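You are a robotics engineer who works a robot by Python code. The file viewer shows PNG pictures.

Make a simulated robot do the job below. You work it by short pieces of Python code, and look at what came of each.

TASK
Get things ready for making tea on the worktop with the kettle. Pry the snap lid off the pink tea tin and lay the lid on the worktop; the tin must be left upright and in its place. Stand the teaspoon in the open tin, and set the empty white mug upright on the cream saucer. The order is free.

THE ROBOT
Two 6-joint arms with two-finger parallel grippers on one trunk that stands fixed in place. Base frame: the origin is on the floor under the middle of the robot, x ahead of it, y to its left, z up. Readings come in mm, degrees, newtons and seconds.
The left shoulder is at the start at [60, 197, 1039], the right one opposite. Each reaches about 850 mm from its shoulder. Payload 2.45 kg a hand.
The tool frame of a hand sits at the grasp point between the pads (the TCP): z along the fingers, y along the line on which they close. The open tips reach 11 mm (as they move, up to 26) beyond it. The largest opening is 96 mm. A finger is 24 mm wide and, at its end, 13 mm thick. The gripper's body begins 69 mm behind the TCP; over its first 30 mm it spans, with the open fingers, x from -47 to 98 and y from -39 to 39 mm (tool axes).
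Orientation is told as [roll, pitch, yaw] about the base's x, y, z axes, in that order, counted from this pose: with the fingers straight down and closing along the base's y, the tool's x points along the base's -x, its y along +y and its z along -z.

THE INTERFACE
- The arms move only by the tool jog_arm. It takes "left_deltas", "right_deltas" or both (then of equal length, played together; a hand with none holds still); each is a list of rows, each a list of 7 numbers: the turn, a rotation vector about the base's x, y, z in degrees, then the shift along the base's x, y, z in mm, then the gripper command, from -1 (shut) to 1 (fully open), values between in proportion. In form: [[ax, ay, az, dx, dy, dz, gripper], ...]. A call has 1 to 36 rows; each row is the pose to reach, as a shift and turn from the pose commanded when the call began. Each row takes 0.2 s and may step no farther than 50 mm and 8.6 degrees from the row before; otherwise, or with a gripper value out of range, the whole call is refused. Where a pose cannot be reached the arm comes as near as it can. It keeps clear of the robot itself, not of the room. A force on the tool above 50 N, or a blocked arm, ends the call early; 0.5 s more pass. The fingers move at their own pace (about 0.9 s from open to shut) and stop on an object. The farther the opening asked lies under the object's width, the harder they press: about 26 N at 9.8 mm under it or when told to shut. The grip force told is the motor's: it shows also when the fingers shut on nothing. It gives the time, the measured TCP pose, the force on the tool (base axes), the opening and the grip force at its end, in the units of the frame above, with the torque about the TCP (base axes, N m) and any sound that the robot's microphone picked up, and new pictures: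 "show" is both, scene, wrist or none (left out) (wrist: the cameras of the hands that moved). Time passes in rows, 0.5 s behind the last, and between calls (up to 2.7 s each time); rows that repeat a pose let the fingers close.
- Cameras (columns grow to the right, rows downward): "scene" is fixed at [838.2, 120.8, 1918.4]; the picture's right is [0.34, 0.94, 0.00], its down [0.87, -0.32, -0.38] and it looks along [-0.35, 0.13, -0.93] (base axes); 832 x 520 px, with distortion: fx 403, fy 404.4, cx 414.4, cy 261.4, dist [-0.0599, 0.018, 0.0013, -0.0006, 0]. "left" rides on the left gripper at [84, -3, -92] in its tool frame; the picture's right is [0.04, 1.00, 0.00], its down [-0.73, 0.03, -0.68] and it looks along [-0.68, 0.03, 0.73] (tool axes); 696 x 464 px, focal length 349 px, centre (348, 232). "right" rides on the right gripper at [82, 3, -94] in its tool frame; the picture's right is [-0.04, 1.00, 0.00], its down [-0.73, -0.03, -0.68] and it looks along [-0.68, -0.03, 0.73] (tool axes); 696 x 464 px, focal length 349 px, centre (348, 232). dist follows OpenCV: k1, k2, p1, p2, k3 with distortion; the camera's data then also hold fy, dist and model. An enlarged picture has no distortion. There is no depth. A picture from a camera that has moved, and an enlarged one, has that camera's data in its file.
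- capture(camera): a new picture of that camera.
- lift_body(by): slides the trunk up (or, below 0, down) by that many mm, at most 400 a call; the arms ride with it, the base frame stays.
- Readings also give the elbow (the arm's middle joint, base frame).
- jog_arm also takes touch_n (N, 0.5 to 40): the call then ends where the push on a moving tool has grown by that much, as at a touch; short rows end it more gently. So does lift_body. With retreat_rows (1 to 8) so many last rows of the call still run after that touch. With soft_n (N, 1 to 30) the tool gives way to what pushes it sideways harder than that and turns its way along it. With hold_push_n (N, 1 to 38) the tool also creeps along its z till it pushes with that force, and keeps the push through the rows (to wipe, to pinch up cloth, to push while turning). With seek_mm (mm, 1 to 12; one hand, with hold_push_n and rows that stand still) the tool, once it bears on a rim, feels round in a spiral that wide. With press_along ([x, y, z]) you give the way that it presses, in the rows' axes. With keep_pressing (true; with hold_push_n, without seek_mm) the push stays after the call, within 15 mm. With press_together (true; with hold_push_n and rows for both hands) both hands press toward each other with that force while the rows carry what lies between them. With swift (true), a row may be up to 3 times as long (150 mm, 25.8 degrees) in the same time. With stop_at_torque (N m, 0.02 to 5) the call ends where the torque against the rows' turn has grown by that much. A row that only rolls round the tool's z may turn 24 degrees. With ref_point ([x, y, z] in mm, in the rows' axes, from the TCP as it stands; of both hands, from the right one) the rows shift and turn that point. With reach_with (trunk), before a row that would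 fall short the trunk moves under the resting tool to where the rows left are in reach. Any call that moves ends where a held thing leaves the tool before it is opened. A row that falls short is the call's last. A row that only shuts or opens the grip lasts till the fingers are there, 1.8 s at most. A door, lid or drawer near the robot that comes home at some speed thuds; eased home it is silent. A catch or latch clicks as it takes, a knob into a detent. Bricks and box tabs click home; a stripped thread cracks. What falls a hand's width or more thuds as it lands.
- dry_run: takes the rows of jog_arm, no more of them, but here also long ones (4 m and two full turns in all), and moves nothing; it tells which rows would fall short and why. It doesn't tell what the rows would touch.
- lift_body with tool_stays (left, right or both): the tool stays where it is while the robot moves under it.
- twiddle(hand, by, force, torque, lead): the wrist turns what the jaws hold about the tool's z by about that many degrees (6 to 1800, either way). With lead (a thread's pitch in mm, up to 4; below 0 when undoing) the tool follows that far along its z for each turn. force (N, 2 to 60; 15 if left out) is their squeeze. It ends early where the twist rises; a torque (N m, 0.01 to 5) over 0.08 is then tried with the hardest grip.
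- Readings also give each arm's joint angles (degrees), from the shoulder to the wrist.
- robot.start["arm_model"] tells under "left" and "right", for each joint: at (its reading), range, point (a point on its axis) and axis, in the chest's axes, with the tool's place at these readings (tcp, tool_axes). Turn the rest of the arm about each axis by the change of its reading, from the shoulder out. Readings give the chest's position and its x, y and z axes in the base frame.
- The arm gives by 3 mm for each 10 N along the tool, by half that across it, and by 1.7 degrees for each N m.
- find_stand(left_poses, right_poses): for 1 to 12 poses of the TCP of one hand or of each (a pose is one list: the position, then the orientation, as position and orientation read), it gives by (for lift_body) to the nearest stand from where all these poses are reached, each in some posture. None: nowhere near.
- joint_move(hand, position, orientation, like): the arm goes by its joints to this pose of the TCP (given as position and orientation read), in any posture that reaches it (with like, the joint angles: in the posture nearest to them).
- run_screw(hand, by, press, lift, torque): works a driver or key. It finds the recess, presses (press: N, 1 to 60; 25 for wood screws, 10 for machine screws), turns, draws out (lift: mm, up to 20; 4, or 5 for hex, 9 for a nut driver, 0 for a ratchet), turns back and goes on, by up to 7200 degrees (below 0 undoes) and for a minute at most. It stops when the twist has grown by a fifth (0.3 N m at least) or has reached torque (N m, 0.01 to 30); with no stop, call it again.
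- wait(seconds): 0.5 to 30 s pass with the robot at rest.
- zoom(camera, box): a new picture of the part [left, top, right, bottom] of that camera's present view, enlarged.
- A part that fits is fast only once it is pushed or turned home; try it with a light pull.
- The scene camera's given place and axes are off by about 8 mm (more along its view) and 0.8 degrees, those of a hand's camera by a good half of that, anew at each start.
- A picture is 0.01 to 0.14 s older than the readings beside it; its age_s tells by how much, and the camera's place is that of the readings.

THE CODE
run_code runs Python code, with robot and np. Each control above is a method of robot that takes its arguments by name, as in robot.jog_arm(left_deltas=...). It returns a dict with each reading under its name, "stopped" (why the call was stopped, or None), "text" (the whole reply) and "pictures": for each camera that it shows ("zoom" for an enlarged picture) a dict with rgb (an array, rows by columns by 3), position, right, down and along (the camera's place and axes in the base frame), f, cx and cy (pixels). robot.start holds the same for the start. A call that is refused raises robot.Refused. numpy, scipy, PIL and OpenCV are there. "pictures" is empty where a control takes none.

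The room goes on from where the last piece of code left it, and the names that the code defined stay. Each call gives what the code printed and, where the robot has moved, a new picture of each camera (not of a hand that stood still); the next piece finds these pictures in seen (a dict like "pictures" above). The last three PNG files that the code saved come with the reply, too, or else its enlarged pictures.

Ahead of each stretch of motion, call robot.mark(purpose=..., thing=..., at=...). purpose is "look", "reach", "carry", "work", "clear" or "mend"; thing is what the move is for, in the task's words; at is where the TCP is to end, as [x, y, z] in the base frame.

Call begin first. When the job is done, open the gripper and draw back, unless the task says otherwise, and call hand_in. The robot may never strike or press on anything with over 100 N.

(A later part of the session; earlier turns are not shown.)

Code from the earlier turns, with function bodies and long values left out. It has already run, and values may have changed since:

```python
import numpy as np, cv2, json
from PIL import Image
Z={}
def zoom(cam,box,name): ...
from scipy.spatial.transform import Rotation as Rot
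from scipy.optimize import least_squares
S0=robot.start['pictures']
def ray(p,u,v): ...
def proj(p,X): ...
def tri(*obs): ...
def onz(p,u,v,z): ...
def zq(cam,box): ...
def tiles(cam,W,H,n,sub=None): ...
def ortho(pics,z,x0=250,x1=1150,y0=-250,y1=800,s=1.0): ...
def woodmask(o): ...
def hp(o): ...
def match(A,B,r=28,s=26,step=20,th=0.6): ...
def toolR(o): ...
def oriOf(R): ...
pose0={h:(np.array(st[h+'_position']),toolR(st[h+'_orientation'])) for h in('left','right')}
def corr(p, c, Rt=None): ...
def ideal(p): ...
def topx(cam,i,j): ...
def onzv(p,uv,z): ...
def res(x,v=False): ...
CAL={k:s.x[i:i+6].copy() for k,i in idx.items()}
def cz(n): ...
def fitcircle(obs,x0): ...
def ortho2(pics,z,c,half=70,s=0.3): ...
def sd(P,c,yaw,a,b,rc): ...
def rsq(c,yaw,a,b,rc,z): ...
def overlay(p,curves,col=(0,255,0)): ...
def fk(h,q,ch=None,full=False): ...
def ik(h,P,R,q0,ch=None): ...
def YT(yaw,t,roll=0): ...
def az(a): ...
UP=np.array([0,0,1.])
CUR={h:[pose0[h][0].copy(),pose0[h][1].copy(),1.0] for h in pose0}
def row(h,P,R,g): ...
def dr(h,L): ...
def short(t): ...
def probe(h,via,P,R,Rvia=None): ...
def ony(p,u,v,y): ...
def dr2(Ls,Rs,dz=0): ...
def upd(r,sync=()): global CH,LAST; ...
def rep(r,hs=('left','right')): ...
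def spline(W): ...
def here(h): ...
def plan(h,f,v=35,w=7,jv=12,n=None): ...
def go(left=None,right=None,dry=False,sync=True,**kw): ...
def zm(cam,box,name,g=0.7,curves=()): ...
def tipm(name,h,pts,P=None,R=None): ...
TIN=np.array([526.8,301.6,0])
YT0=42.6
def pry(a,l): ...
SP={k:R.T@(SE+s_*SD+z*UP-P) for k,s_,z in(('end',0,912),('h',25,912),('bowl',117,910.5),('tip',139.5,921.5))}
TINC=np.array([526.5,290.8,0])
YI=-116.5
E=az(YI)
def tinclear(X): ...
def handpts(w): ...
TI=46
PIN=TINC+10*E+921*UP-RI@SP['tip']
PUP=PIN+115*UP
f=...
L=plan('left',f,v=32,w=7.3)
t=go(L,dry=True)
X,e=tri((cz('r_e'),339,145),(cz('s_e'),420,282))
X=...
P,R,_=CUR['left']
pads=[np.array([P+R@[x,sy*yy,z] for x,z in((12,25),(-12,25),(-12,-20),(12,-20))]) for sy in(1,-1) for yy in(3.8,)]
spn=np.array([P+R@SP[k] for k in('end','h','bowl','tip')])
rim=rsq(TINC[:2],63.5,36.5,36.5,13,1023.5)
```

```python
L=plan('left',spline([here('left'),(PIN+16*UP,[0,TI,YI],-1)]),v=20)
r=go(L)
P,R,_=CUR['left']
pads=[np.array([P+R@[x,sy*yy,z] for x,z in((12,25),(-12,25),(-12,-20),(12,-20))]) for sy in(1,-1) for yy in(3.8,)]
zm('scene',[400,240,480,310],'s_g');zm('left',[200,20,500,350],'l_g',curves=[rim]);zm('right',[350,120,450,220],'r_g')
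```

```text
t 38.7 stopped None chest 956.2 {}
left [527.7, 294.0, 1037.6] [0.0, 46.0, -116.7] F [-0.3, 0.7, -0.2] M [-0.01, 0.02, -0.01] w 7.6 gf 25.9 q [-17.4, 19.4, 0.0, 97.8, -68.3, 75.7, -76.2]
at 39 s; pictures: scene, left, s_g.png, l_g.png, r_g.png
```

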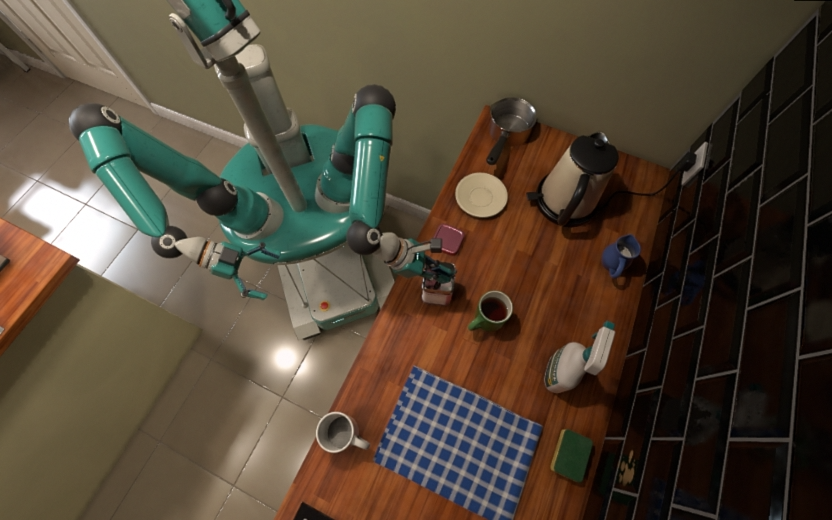

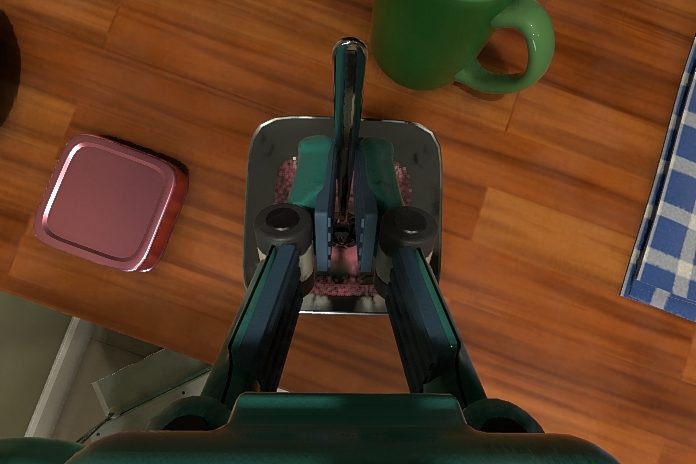

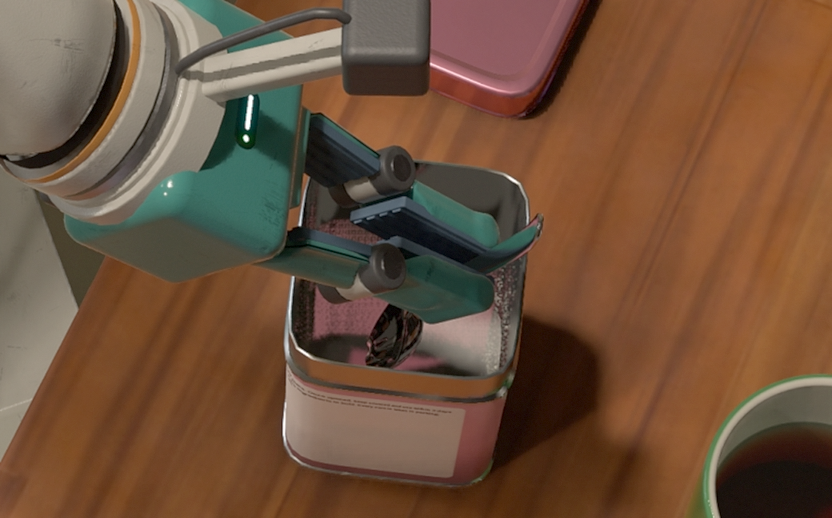

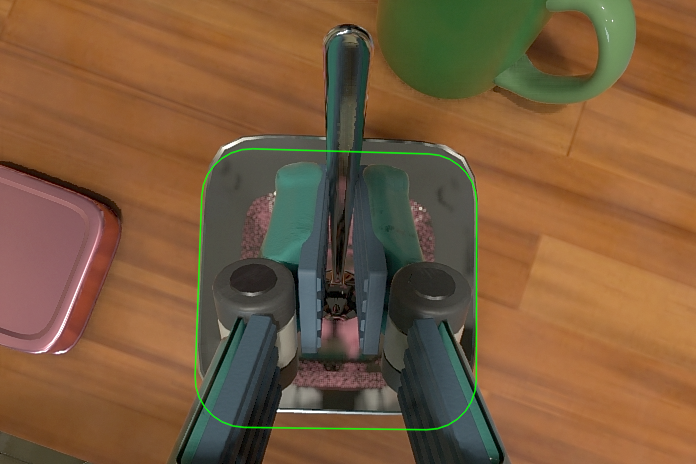

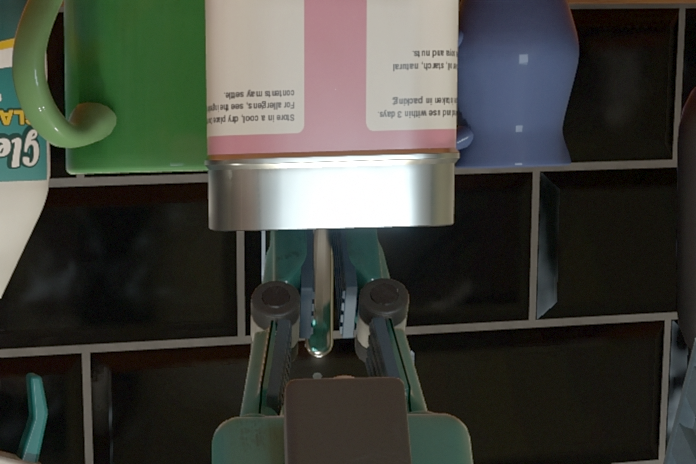

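```python
P,R,_=CUR['left']
r=go([(P-d*UP,R,-1.0) for d in(5,10,14,17,19.5,21.5)],touch_n=3)
P,R,_=CUR['left']
robot.mark(purpose='clear',thing='teaspoon in the tin',at=[float(v) for v in P-70*R[:,2]])
r=go([(P,R,-0.63)])
zm('scene',[400,240,480,310],'s_g');zm('left',[200,20,500,350],'l_g')
```

```text
t 40.2 stopped None chest 956.2 {}
left [529.1, 295.0, 1014.6] [0.0, 46.0, -116.6] F [-0.7, 0.7, -0.2] M [-0.02, 0.0, 0.04] w 7.6 gf 25.8 q [-16.2, 20.6, 0.0, 100.5, -69.8, 73.4, -72.8]
t 41.0 stopped None chest 956.2 {}
left [528.5, 295.5, 1016.8] [0.0, 46.0, -116.7] F [-0.6, 0.5, -0.2] M [0.03, 0.0, 0.01] w 17.6 gf 0.0 q [-16.2, 20.4, 0.0, 100.5, -69.7, 73.4, -73.0]
at 41 s; pictures: scene, left, s_g.png, l_g.png
```

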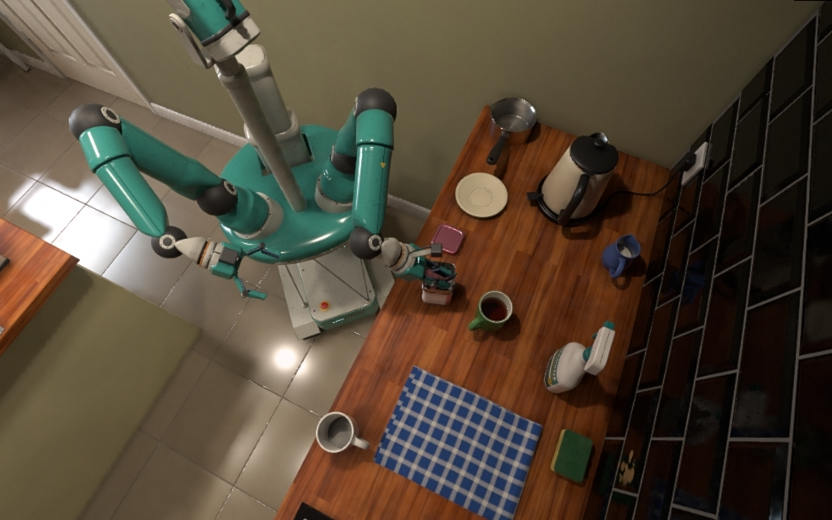

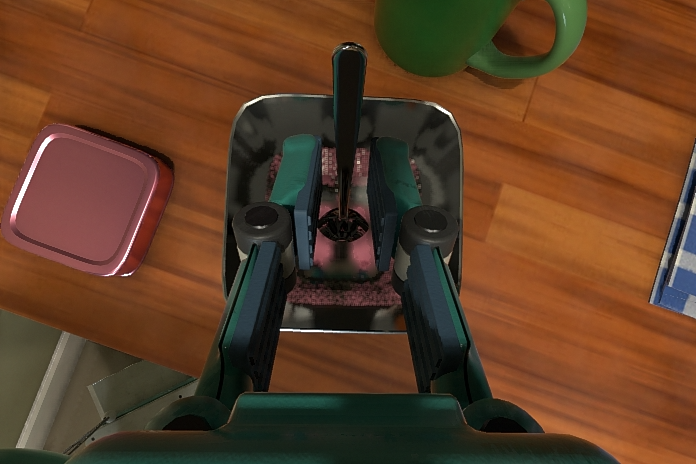

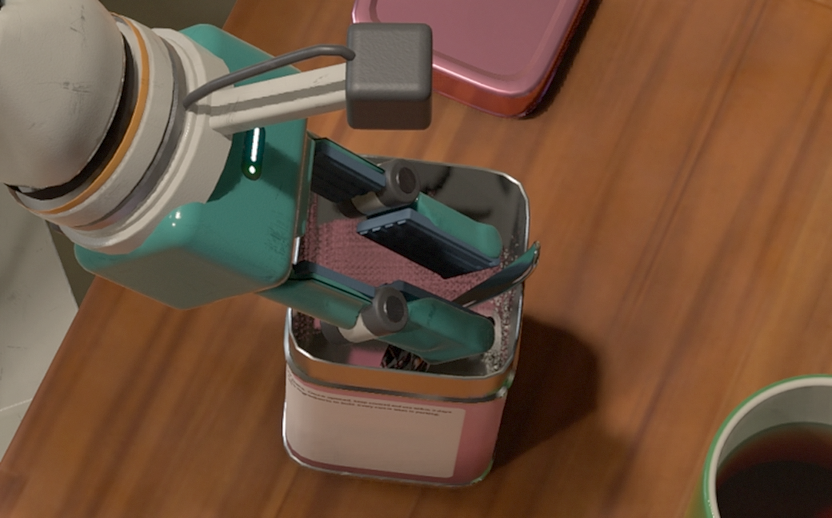

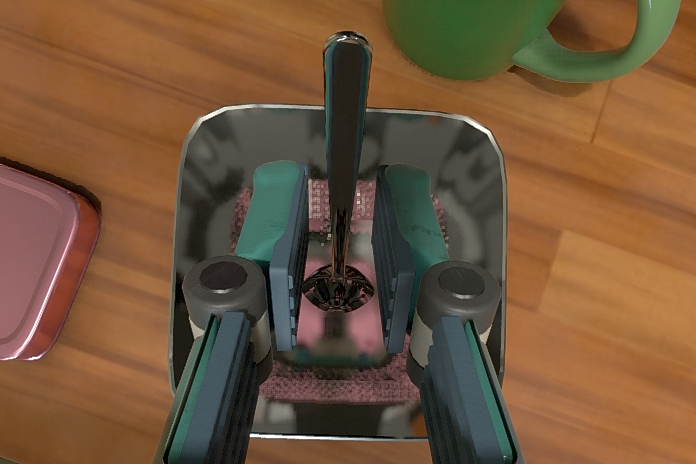

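```python
MUG=np.array([772.,-38,0]);GA=3;TM=55;RM=YT(GA-180,-TM)
PM=MUG-4*az(GA)+969*UP;PMP=PM-70*RM[:,2]
circ=lambda c,rr,z:np.array([np.r_[c[:2],0]+rr*az(a)+z*UP for a in range(0,360,10)])
zm('scene',[300,395,390,470],'s_mug2',curves=[circ(MUG,40,1003.5)])
P,R,_=CUR['left'];o=oriOf(R)
f=spline([here('left'),(P+18*E+32*UP,o,-.63),(P+40*E+58*UP,o+[0,0,-2],-.6),(np.array([590,95,1075.]),[0,51,-150],1),(PMP+[-22,8,20],[0,TM,GA-178],1),(PMP,[0,TM,GA-180],1)])
L=plan('left',f,v=32)
for Pp,Rp,g in L: print(Pp,oriOf(Rp),round(g,2))
print(plan.qs[-1],go(L+[(PM,RM,1),(PM+[-15,10,90],RM,-1)],dry=True))
```

```text
[ 526.51  291.5  1025.96] [   0.    46.  -116.7] -0.63
[ 521.99  282.45 1043.67] [   0.    46.  -116.7] -0.63
[ 512.98  267.53 1069.09] [   0.     46.   -117.69] -0.62
[ 513.16  239.75 1074.86] [   0.     46.18 -121.49] -0.49
[ 523.    210.82 1074.93] [   0.     46.85 -126.51] -0.18
[ 536.42  183.35 1074.96] [   0.     47.76 -131.87] 0.18
[ 551.62  156.82 1074.98] [   0.     48.75 -137.34] 0.53
[ 567.68  130.8  1075.  ] [   0.     49.74 -142.77] 0.81
[ 583.93  104.9  1075.  ] [   0.     50.68 -148.06] 0.98
[ 599.67   78.73 1074.2 ] [  -0.     51.53 -153.11] 1.0
[ 615.11   52.67 1070.15] [   0.     52.44 -158.04] 1.0
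[ 631.     27.45 1063.38] [   0.     53.33 -162.81] 1.0
[ 648.06    3.8  1054.24] [   0.     54.14 -167.35] 1.0
[ 667.1   -17.16 1042.77] [  -0.     54.75 -171.52] 1.0
[ 688.9   -33.29 1029.05] [   0.     55.   -175.02] 1.0
[ 703.6   -39.14 1016.14] [   0.     55.   -176.45] 1.0
[ 710.74  -41.21 1009.15] [   0.   55. -177.] 1.0
[ -31.93   51.43    0.     65.36  -71.51   41.93 -107.6 ] every row is in reach
at 41 s; pictures: scene, s_mug2.png
```

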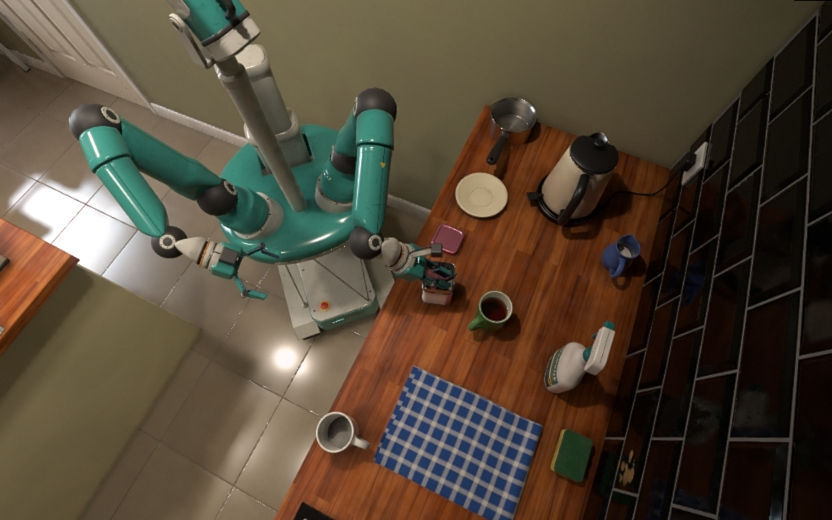

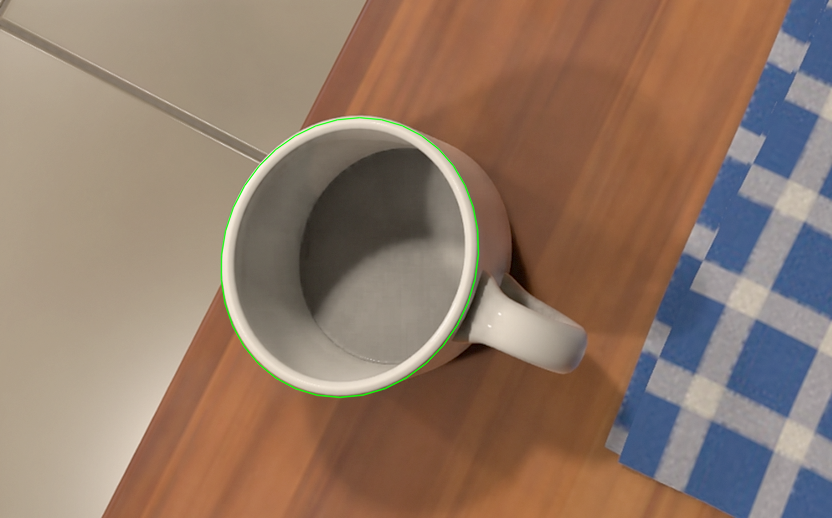

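```python
robot.mark(purpose='reach',thing='empty white mug',at=[float(v) for v in PM])
r=go(L)
zm('left',[150,0,550,270],'l_m',curves=[circ(MUG,40,1003.5),circ(MUG,40,911)]);zm('scene',[400,240,490,320],'s_h')
```

```text
t 45.0 stopped None chest 956.2 {}
left [708.5, -42.4, 1006.2] [0.0, 55.1, -176.8] F [-0.1, 0.5, 0.0] M [0.01, 0.04, 0.01] w 95.8 gf 0.1 q [-32.3, 51.3, 0.0, 66.5, -72.7, 42.0, -105.8]
at 45 s; pictures: scene, left, l_m.png, s_h.png
```

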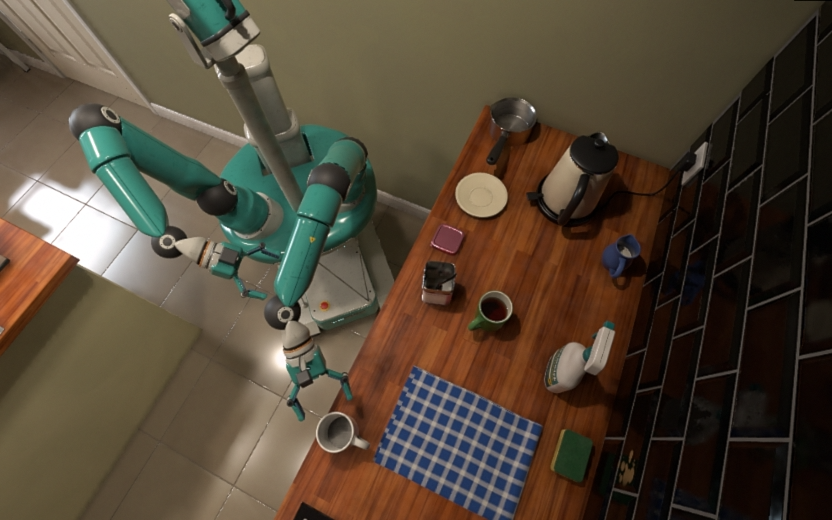

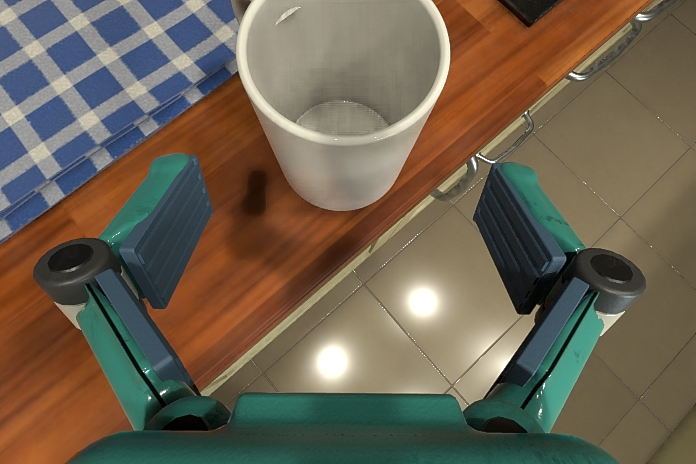

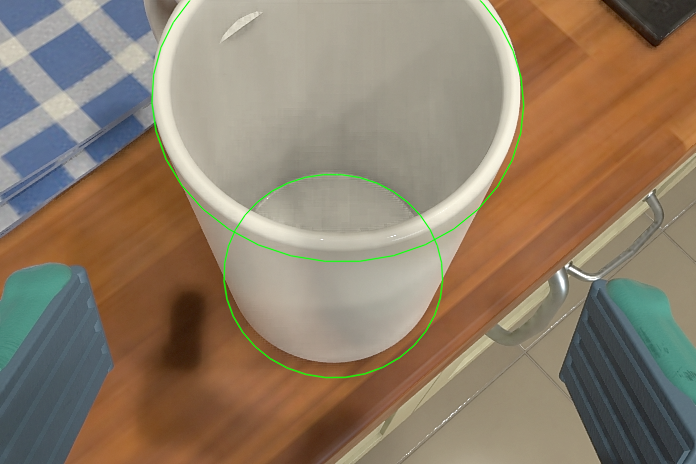

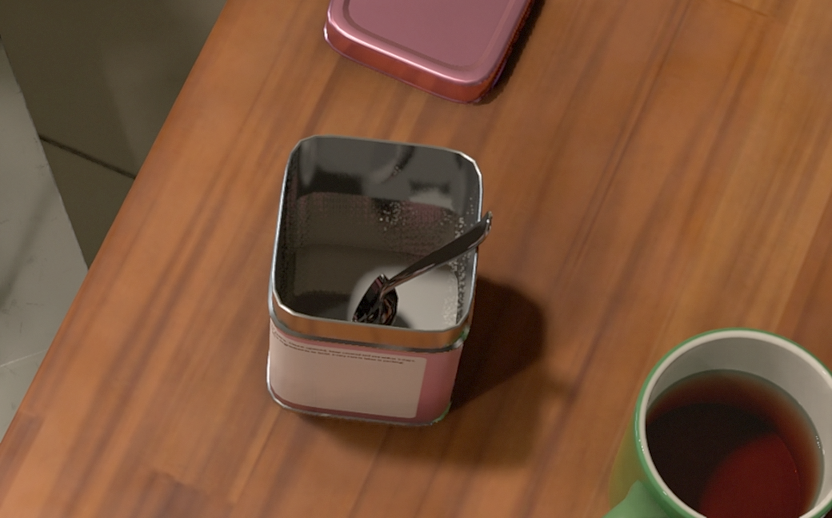

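```python
def campose(h='left'):
    p=robot.capture(camera=h)['pictures'][h];B=np.c_[p['right'],p['down'],p['along']]
    B0=np.c_[S0[h]['right'],S0[h]['down'],S0[h]['along']]
    R=Rot.from_matrix(B@np.linalg.inv(B0)@pose0[h][1]).as_matrix()
    return p['position']-R@np.array([84,-3,-92.]),R
Pc,Rc=campose();print(Pc,oriOf(Rc),CUR['left'][0])
CUR['left'][0]=(Pc+CUR['left'][0])/2
L=plan('left',spline([here('left'),(PM,[0,TM,GA-180],1)]),v=16)
L+=[(PM,RM,1.0),(PM,RM,-1.0)]
r=go(L)
Pc,Rc=campose();print(Pc,oriOf(Rc))
zm('scene',[285,370,390,470],'s_m3',curves=[circ(MUG,40,1003.5)])
```

```text
[ 709.51  -42.27 1004.81] [  -0.25   55.2  -177.04] [ 708.5  -42.4 1006.2]
t 48.0 stopped None chest 956.2 {}
left [768.9, -37.1, 970.6] [0.0, 55.0, -176.9] F [1.3, -0.3, 1.4] M [-0.03, -0.03, -0.04] w 77.3 gf 25.7 q [-27.8, 64.0, 0.0, 46.4, -65.0, 40.8, -118.6]
[768.84 -36.84 970.65] [  -0.3    55.07 -177.11]
at 48 s; pictures: scene, left, s_m3.png
```

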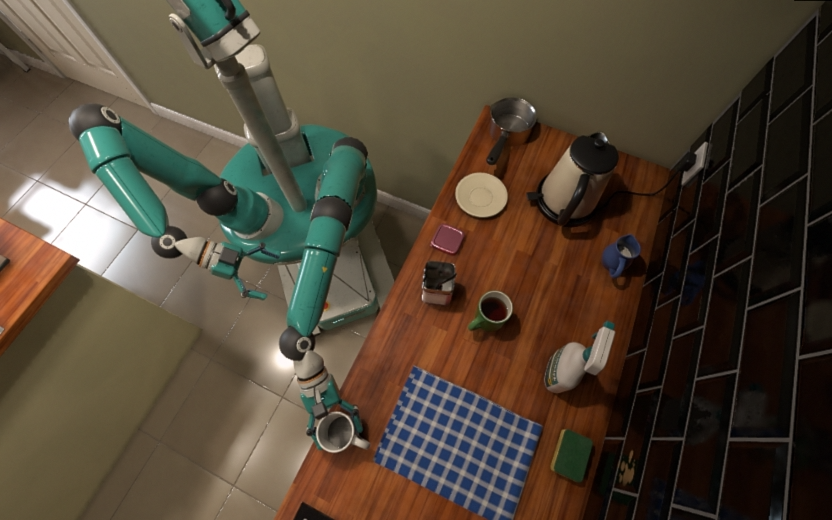

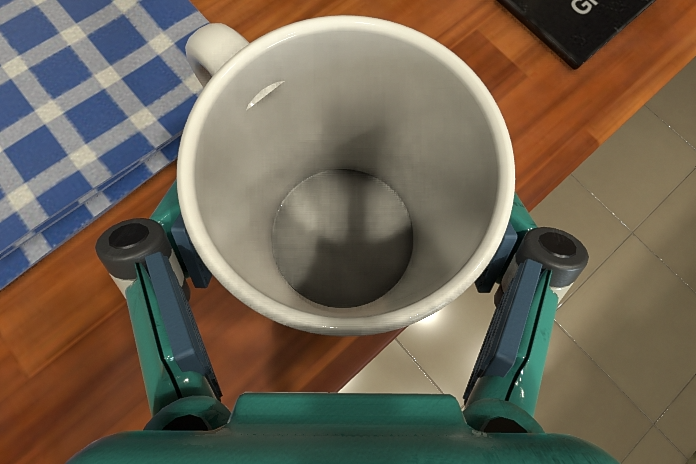

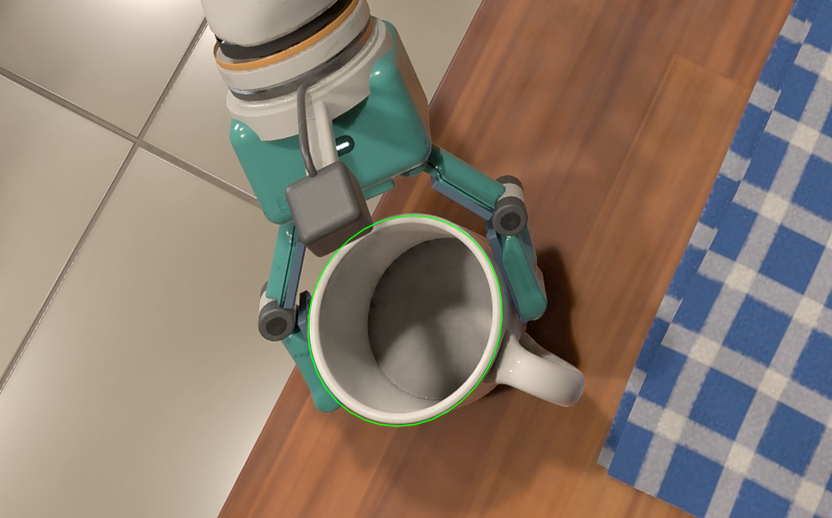

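```python
SAU=np.array([304.8,515.6,0]);PSI=140;RP=YT(PSI-180,-TM)
zm('scene',[440,130,540,230],'s_sau',curves=[circ(SAU,75,928),circ(SAU,34,915)])
PP=SAU-3.5*az(PSI)+977*UP;PPP=PP-6*az(PSI)+24*UP
P,R,_=CUR['left'];o=oriOf(R)
f=spline([here('left'),(P+[-3,3,40],o,-1),(np.array([690,60,1105.]),[0,TM,-158],-1),(np.array([535,245,1138.]),[0,TM,-108],-1),(np.array([400,415,1112.]),[0,TM,-62],-1),(PP-30*az(PSI)+62*UP,[0,TM,PSI-182],-1),(PPP,[0,TM,PSI-180],-1)])
L=plan('left',f,v=30,w=6.5)
for Pp,Rp,g in L: print(Pp,oriOf(Rp)[2].round(),'bottom',round(Pp[2]-61),'d tin',round(np.linalg.norm((Pp-TINC)[:2])),'d spoon',round(np.linalg.norm(Pp[:2]-[547,331])),'d pan',round(np.linalg.norm(Pp[:2]-[263,550])))
print(len(L),plan.qs[::12],go(L+[(PP,RP,-1),(PP-90*RP[:,2],RP,1)],dry=True))
```

```text
[768.58 -36.87 980.61] -177.0 bottom 920 d tin 407 d spoon 429 d pan 775
[ 767.09  -35.35 1001.01] -177.0 bottom 940 d tin 405 d spoon 427 d pan 772
[ 761.21  -28.73 1028.7 ] -176.0 bottom 968 d tin 396 d spoon 419 d pan 764
[ 749.51  -14.35 1052.12] -174.0 bottom 991 d tin 378 d spoon 400 d pan 745
[ 735.04    3.79 1071.08] -170.0 bottom 1010 d tin 355 d spoon 377 d pan 722
[ 719.06   23.89 1086.56] -166.0 bottom 1026 d tin 329 d spoon 352 d pan 696
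[ 702.     45.21 1098.86] -161.0 bottom 1038 d tin 302 d spoon 325 d pan 669
[ 683.96   67.35 1107.42] -156.0 bottom 1046 d tin 273 d spoon 297 d pan 640
[ 665.34   89.75 1114.28] -151.0 bottom 1053 d tin 244 d spoon 269 d pan 611
[ 646.48  112.2  1120.34] -145.0 bottom 1059 d tin 215 d spoon 240 d pan 582
[ 627.45  134.69 1125.58] -139.0 bottom 1065 d tin 186 d spoon 212 d pan 553
[ 608.31  157.27 1129.98] -133.0 bottom 1069 d tin 157 d spoon 184 d pan 523
[ 589.12  179.96 1133.49] -126.0 bottom 1072 d tin 127 d spoon 157 d pan 493
[ 569.93  202.78 1136.05] -120.0 bottom 1075 d tin 98 d spoon 130 d pan 463
[ 550.8   225.76 1137.58] -113.0 bottom 1077 d tin 69 d spoon 105 d pan 434
[ 531.84  248.88 1137.98] -107.0 bottom 1077 d tin 42 d spoon 84 d pan 404
[ 513.13  272.24 1137.23] -101.0 bottom 1076 d tin 23 d spoon 68 d pan 374
[ 494.66  295.71 1135.42] -94.0 bottom 1074 d tin 32 d spoon 63 d pan 344
[ 476.35  319.22 1132.66] -88.0 bottom 1072 d tin 58 d spoon 72 d pan 314
[ 458.1   342.66 1129.  ] -81.0 bottom 1068 d tin 86 d spoon 90 d pan 285
[ 439.84  365.94 1124.49] -75.0 bottom 1063 d tin 115 d spoon 113 d pan 255
[ 421.46  388.95 1119.16] -69.0 bottom 1058 d tin 144 d spoon 138 d pan 226
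[ 402.87  411.58 1113.01] -63.0 bottom 1052 d tin 173 d spoon 165 d pan 197
[ 384.74  433.31 1103.59] -57.0 bottom 1043 d tin 201 d spoon 192 d pan 169
[ 368.16  453.18 1088.62] -52.0 bottom 1028 d tin 227 d spoon 217 d pan 143
[ 352.65  471.08 1070.3 ] -47.0 bottom 1009 d tin 250 d spoon 240 d pan 119
[ 337.74  486.99 1049.77] -43.0 bottom 989 d tin 272 d spoon 261 d pan 98
[ 323.75  500.08 1027.08] -41.0 bottom 966 d tin 291 d spoon 280 d pan 79
[ 315.85  506.57 1009.79] -40.0 bottom 949 d tin 302 d spoon 290 d pan 68
[ 312.08  509.49 1001.  ] -40.0 bottom 940 d tin 306 d spoon 295 d pan 64
30 [[ -27.6    64.07    0.     46.14  -64.65   40.77 -118.99]
 [ -31.63   44.8     0.     57.56  -66.83   60.6  -111.07]
 [ -31.49   32.96    0.     70.94  -72.11   84.64  -90.15]
 [ -23.49   25.18    0.     77.7   -70.44  104.71  -73.77]
 [  -5.88   18.91    0.     82.18  -65.87  113.75  -59.84]
 [  17.85   17.74    0.     95.4   -60.51  102.36  -42.69]] every row is in reach
at 48 s; pictures: scene, s_sau.png
```

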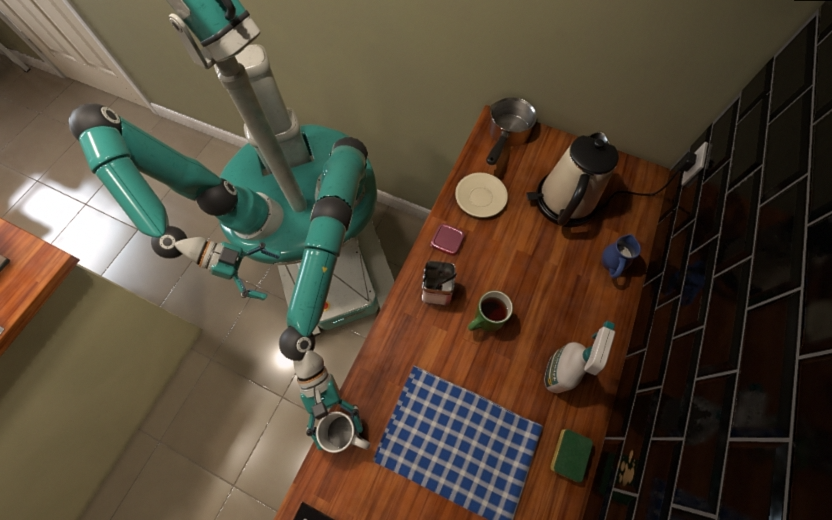

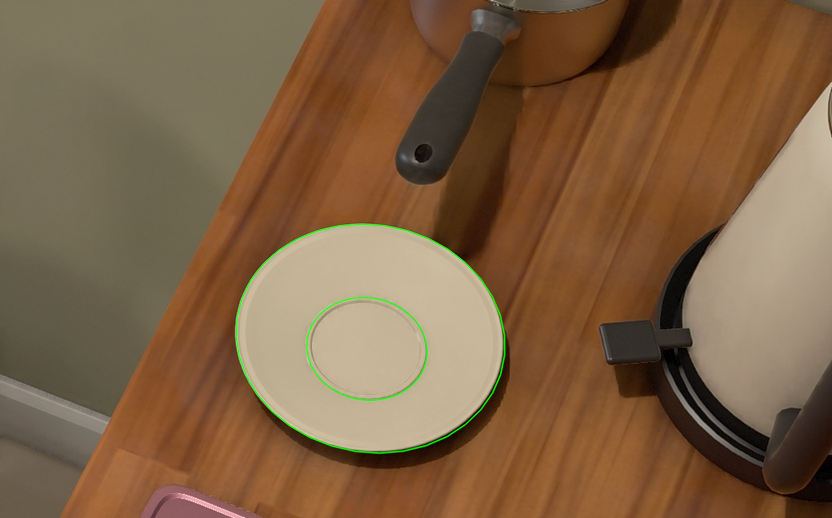

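```python
SAU=np.array([304.6,515.8,0]);PP=SAU-3.5*az(PSI)+977*UP;PPP=PP-6*az(PSI)+24*UP
f=spline([here('left'),(P+[-3,3,40],o,-1),(np.array([690,60,1105.]),[0,TM,-161],-1),(np.array([535,245,1138.]),[0,TM,-117],-1),(np.array([400,415,1108.]),[0,TM,-71],-1),(PP-30*az(PSI)+62*UP,[0,TM,PSI-186],-1),(PPP,[0,TM,PSI-180],-1)])
L=plan('left',f,v=30,w=6.5)
t=go(L,dry=True);print(len(L),plan.qs[:,5].max(),t)
if 'every row' in t:
    robot.mark(purpose='carry',thing='empty white mug, onto the cream saucer',at=[float(v) for v in PP])
    r=go(L)
    Pc,Rc=campose();print(Pc,oriOf(Rc))
    zm('scene',[430,130,540,240],'s_p',curves=[circ(SAU,75,928)]);zm('right',[500,60,680,200],'r_p')
```

```text
30 108.12074707918127 every row is in reach
t 54.4 stopped None chest 956.1 {}
left [311.5, 508.5, 1000.5] [0.2, 55.0, -39.8] F [-0.3, 0.7, -2.9] M [-0.04, -0.03, 0.0] w 77.3 gf 26.2 q [17.7, 17.3, 0.0, 96.4, -60.5, 102.2, -42.0]
[ 311.36  509.39 1000.73] [  0.02  55.22 -40.  ]
at 54 s; pictures: scene, left, s_p.png, r_p.png
```

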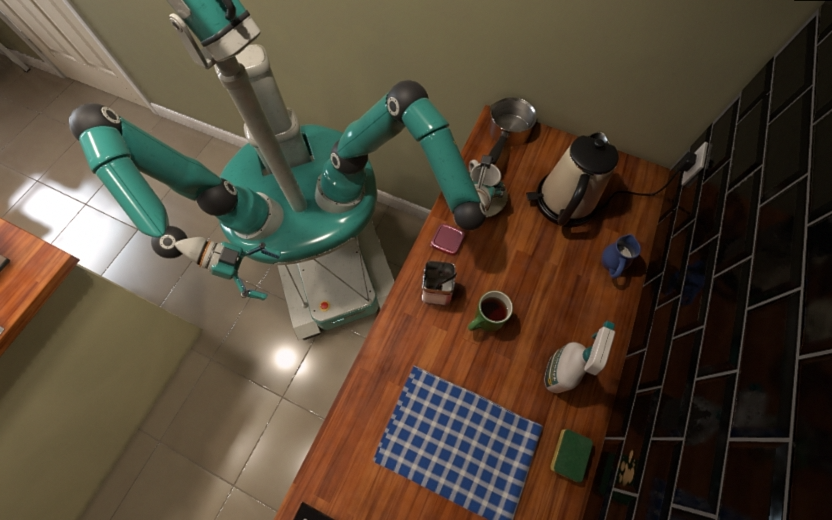

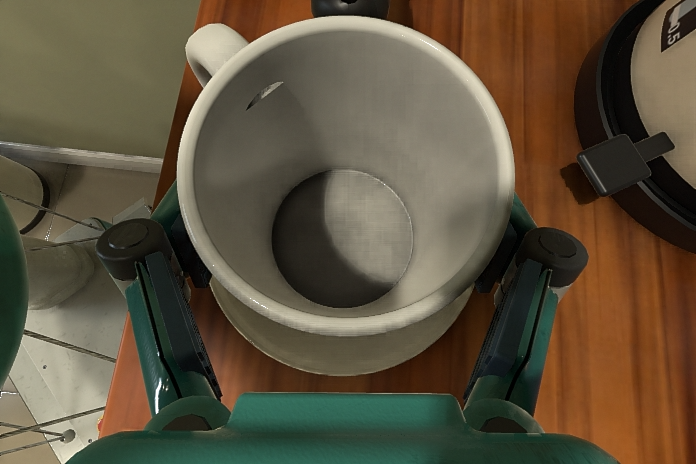

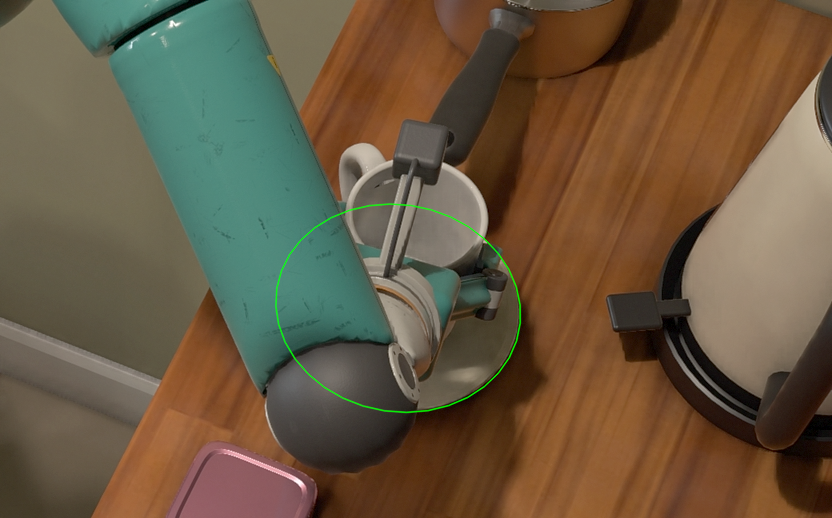

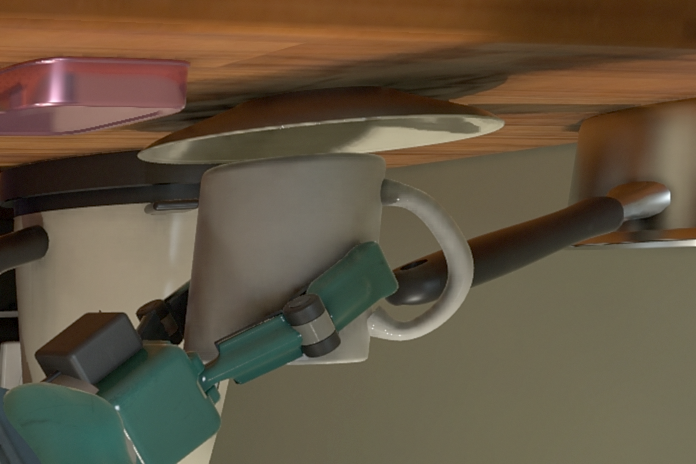

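```python
def azim(p,u,v):
    o,d=ray(p,u,v);return np.arctan2(d[1],d[0])
p=cz('r_p');D=np.linalg.norm((SAU-p['position'])[:2])
a_s=(azim(p,138,156)+azim(p,504,123))/2;a_m=(azim(p,201,180)+azim(p,385,168))/2
print('right cam: mug left of saucer by',(a_m-a_s)*D,'view az',np.degrees(a_s),'mug width',(azim(p,385,168)-azim(p,201,180))*D)
pl=corr(seen['left'],CAL['left'])
def fc(pts,r0=None):
    pts=np.array(pts)[:,:2]
    return least_squares(lambda x:np.linalg.norm(pts-x[:2],axis=1)-(r0 or x[2]),np.r_[SAU[:2],50]).x
print('left cam saucer',fc([onz(pl,u,v,928) for u,v in[(211,289),(240,334),(285,364),(340,376),(400,363),(445,331),(472,291)]],75))
print('left cam mug rim',fc([onz(pl,u,v,1033) for u,v in[(177,178),(346,15),(515,180),(345,331),(228,62),(466,62)]]))
print('left cam mug floor',fc([onz(pl,u,v,946) for u,v in[(272,238),(343,169),(413,238),(343,307)]]))
print('scene mug rim',fc([onz(cz('s_p'),u,v,1033.5) for u,v in[(346,212),(488,218),(365,175),(466,177),(478,253)]],40))
```

```text
right cam: mug left of saucer by -6.195742378020733 view az 91.47723562276757 mug width 76.62009638939236
left cam saucer [302.3  518.25  50.  ]
left cam mug rim [307.51 513.28  40.49]
left cam mug floor [308.08 512.96  34.08]
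scene mug rim [312.23 507.65  50.  ]
at 54 s; pictures: none, as the robot has not moved
```

```python
P,R,_=CUR['left'];dxy=np.array([-5.7,5.4,0])
r=go([(P-d*UP+min(d/14,1)*dxy,R,-1.0) for d in(4.5,9,13.5,17,19.5,21.5,23,24.3,25.6,26.9,28.2,29.5,30.8)],touch_n=4)
Pc,Rc=campose();print(Pc,oriOf(Rc))
zm('right',[500,60,680,200],'r_p2')
```

```text
t 57.0 stopped stopped in row 10 (left hand): the force on the tool changed by as much as was asked; the commanded pose now lies on the row's line, as far along as the tool got chest 956.1 {}
left [306.2, 514.6, 977.1] [0.2, 55.2, -40.0] F [-0.5, -0.2, -3.3] M [-0.01, -0.03, -0.03] w 77.3 gf 25.4 q [19.7, 18.3, 0.0, 99.0, -60.9, 98.8, -39.8]
[307.09 513.25 976.92] [ -0.16  55.2  -40.25]
at 57 s; pictures: scene, left, r_p2.png
```

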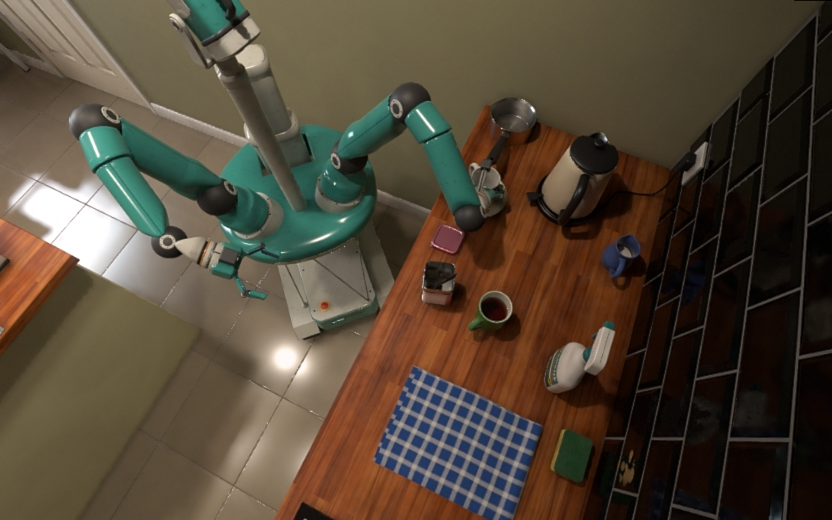

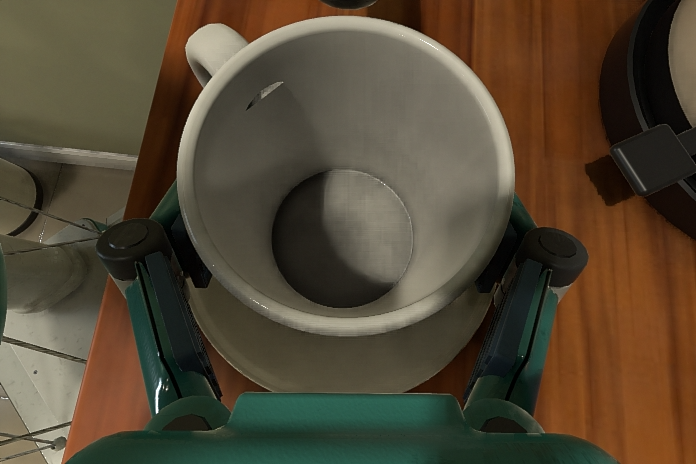

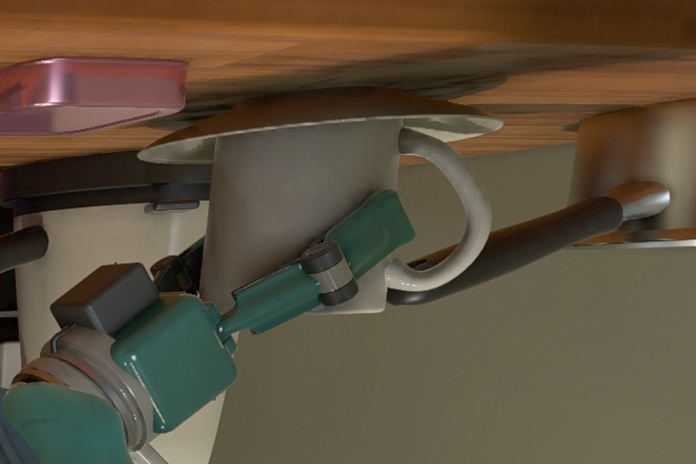

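```python
P,R,_=CUR['left'];o=oriOf(R);P1=P-1.2*UP
PE=np.array([392,430,1125.])
f=spline([(P1,o,1),(P1-35*R[:,2],o,1),(P1-72*R[:,2]+5*UP,o,1),(PE,[0,42,-62],1)])
L=plan('left',f,v=24)
t=go(L,dry=True);print(t,plan.qs[:,5].max())
robot.mark(purpose='clear',thing='white mug on the saucer',at=[float(v) for v in PE])
r=go([(P1,R,-1.0),(P1,R,1.0)],sync=False)
if 'every row' in t and r['left_gripper_width']>92:
    r=go(L)
    zm('scene',[400,130,560,330],'s_end');zm('right',[340,50,696,200],'r_end');zm('left',[180,0,560,260],'l_end')
```

```text
every row is in reach 114.46929120565088
t 57.8 stopped None chest 956.1 {}
left [306.4, 514.6, 976.7] [0.2, 55.2, -40.0] F [0.2, -0.7, 0.3] M [0.02, 0.02, -0.01] w 96.1 gf 0.0 q [19.7, 18.5, 0.0, 99.0, -60.9, 98.7, -39.7]
t 60.4 stopped None chest 956.1 {}
left [392.4, 427.3, 1125.5] [-0.5, 41.9, -62.4] F [0.9, -0.7, 0.5] M [0.0, 0.03, 0.0] w 96.1 gf 0.0 q [-2.7, 14.2, 0.0, 76.4, -57.7, 110.4, -66.6]
at 60 s; pictures: scene, left, s_end.png, r_end.png, l_end.png
```

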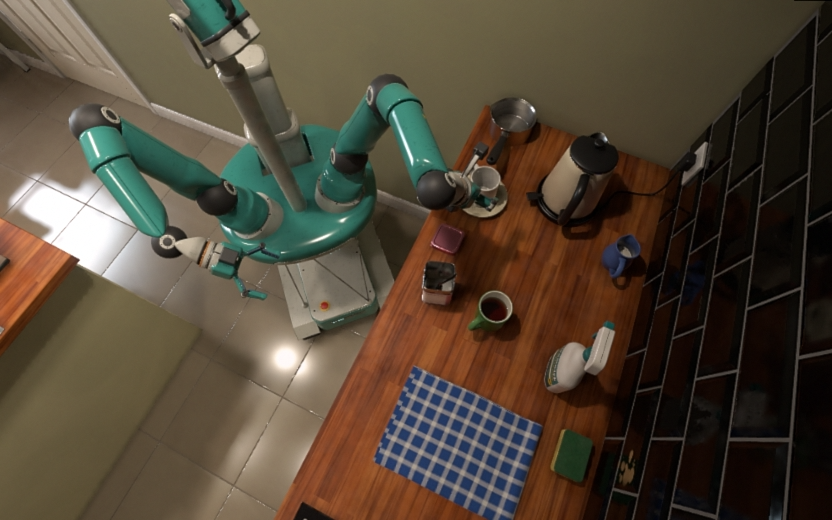

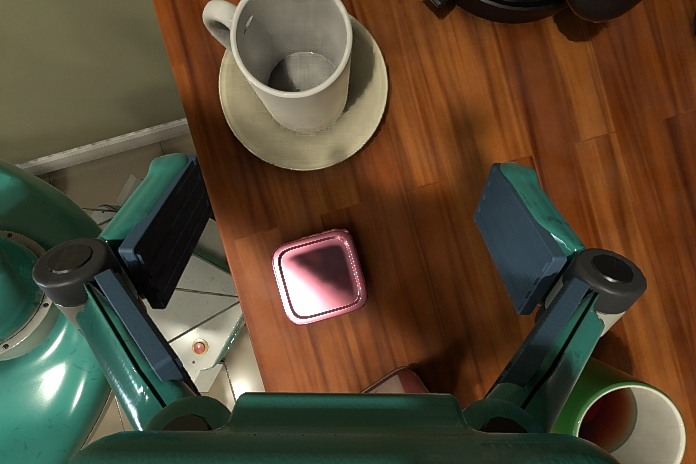

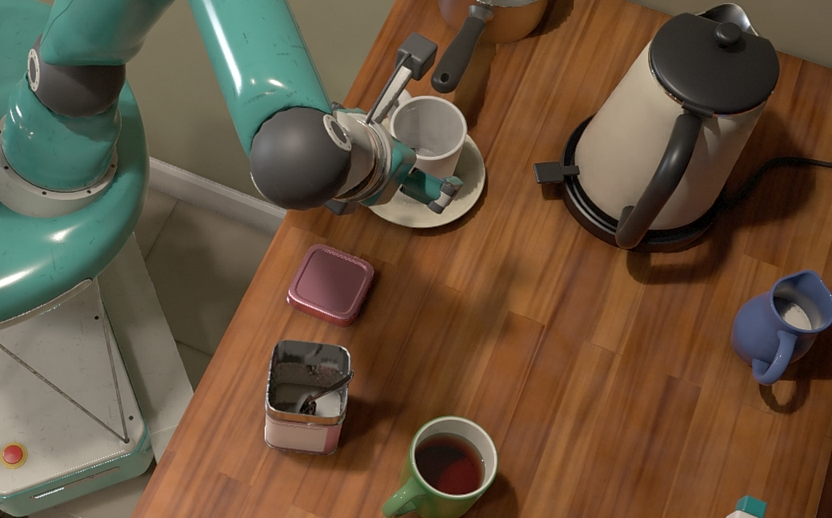

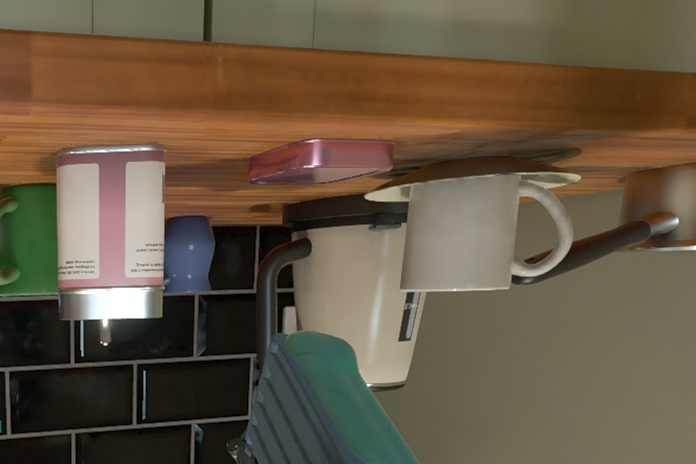

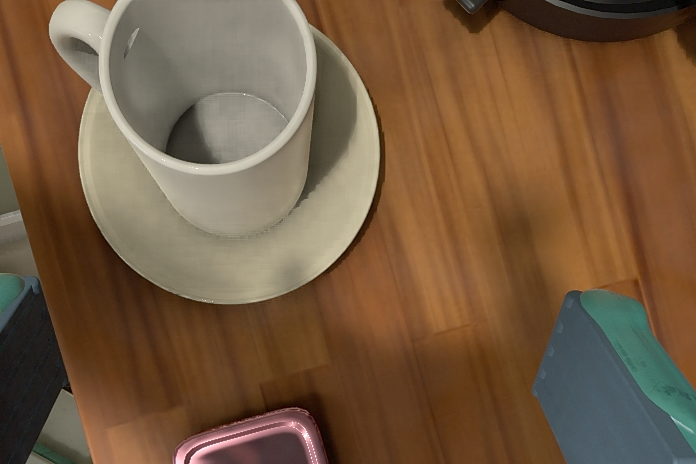

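```python
p=cz('l_end')
print('saucer',fc([onz(p,u,v,928) for u,v in[(78,150),(110,246),(228,304),(340,255),(381,155),(345,54)]]))
print('mug rim',fc([onz(p,u,v,1009) for u,v in[(100,65),(135,142),(210,175),(290,137),(317,62)]]))
zm('scene',[400,240,490,320],'s_t_end',curves=[rsq(TIN[:2],YT0,38,38,14,911),rsq(TINC[:2],63.5,36.5,36.5,13,1023.5)])
print('tin shift',np.linalg.norm(TINC-TIN))
now=robot.capture(camera='scene')['pictures']['scene']['rgb']
Image.fromarray(np.clip(3*np.abs(now.astype(int)-S0['scene']['rgb']),0,255).astype(np.uint8)).save('diff.png')
```

```text
saucer [301.61 518.38  75.27]
mug rim [303.34 517.62  39.62]
tin shift 10.804165863221474
at 60 s; pictures: s_t_end.png, diff.png
```

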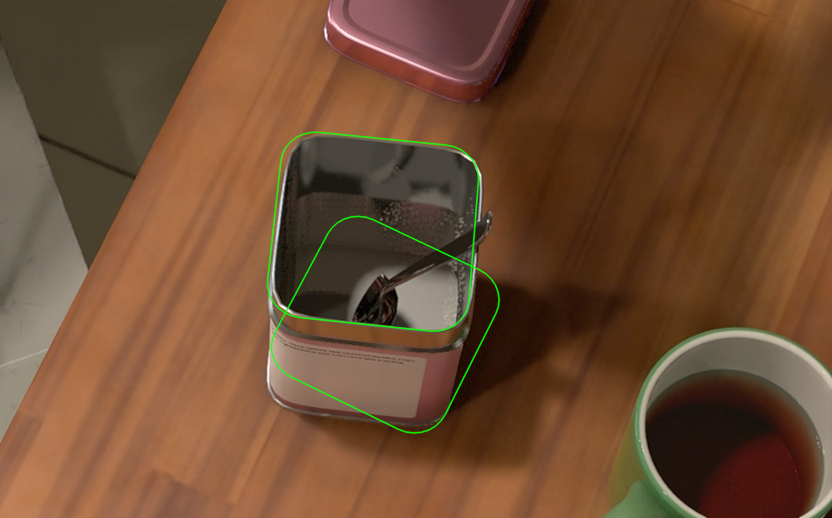

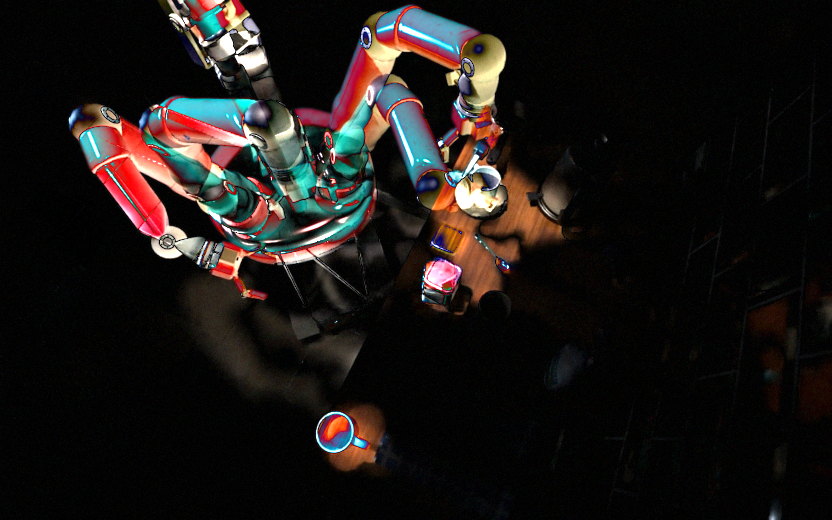

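Request:
hand_in()

```text
Handed in.
```

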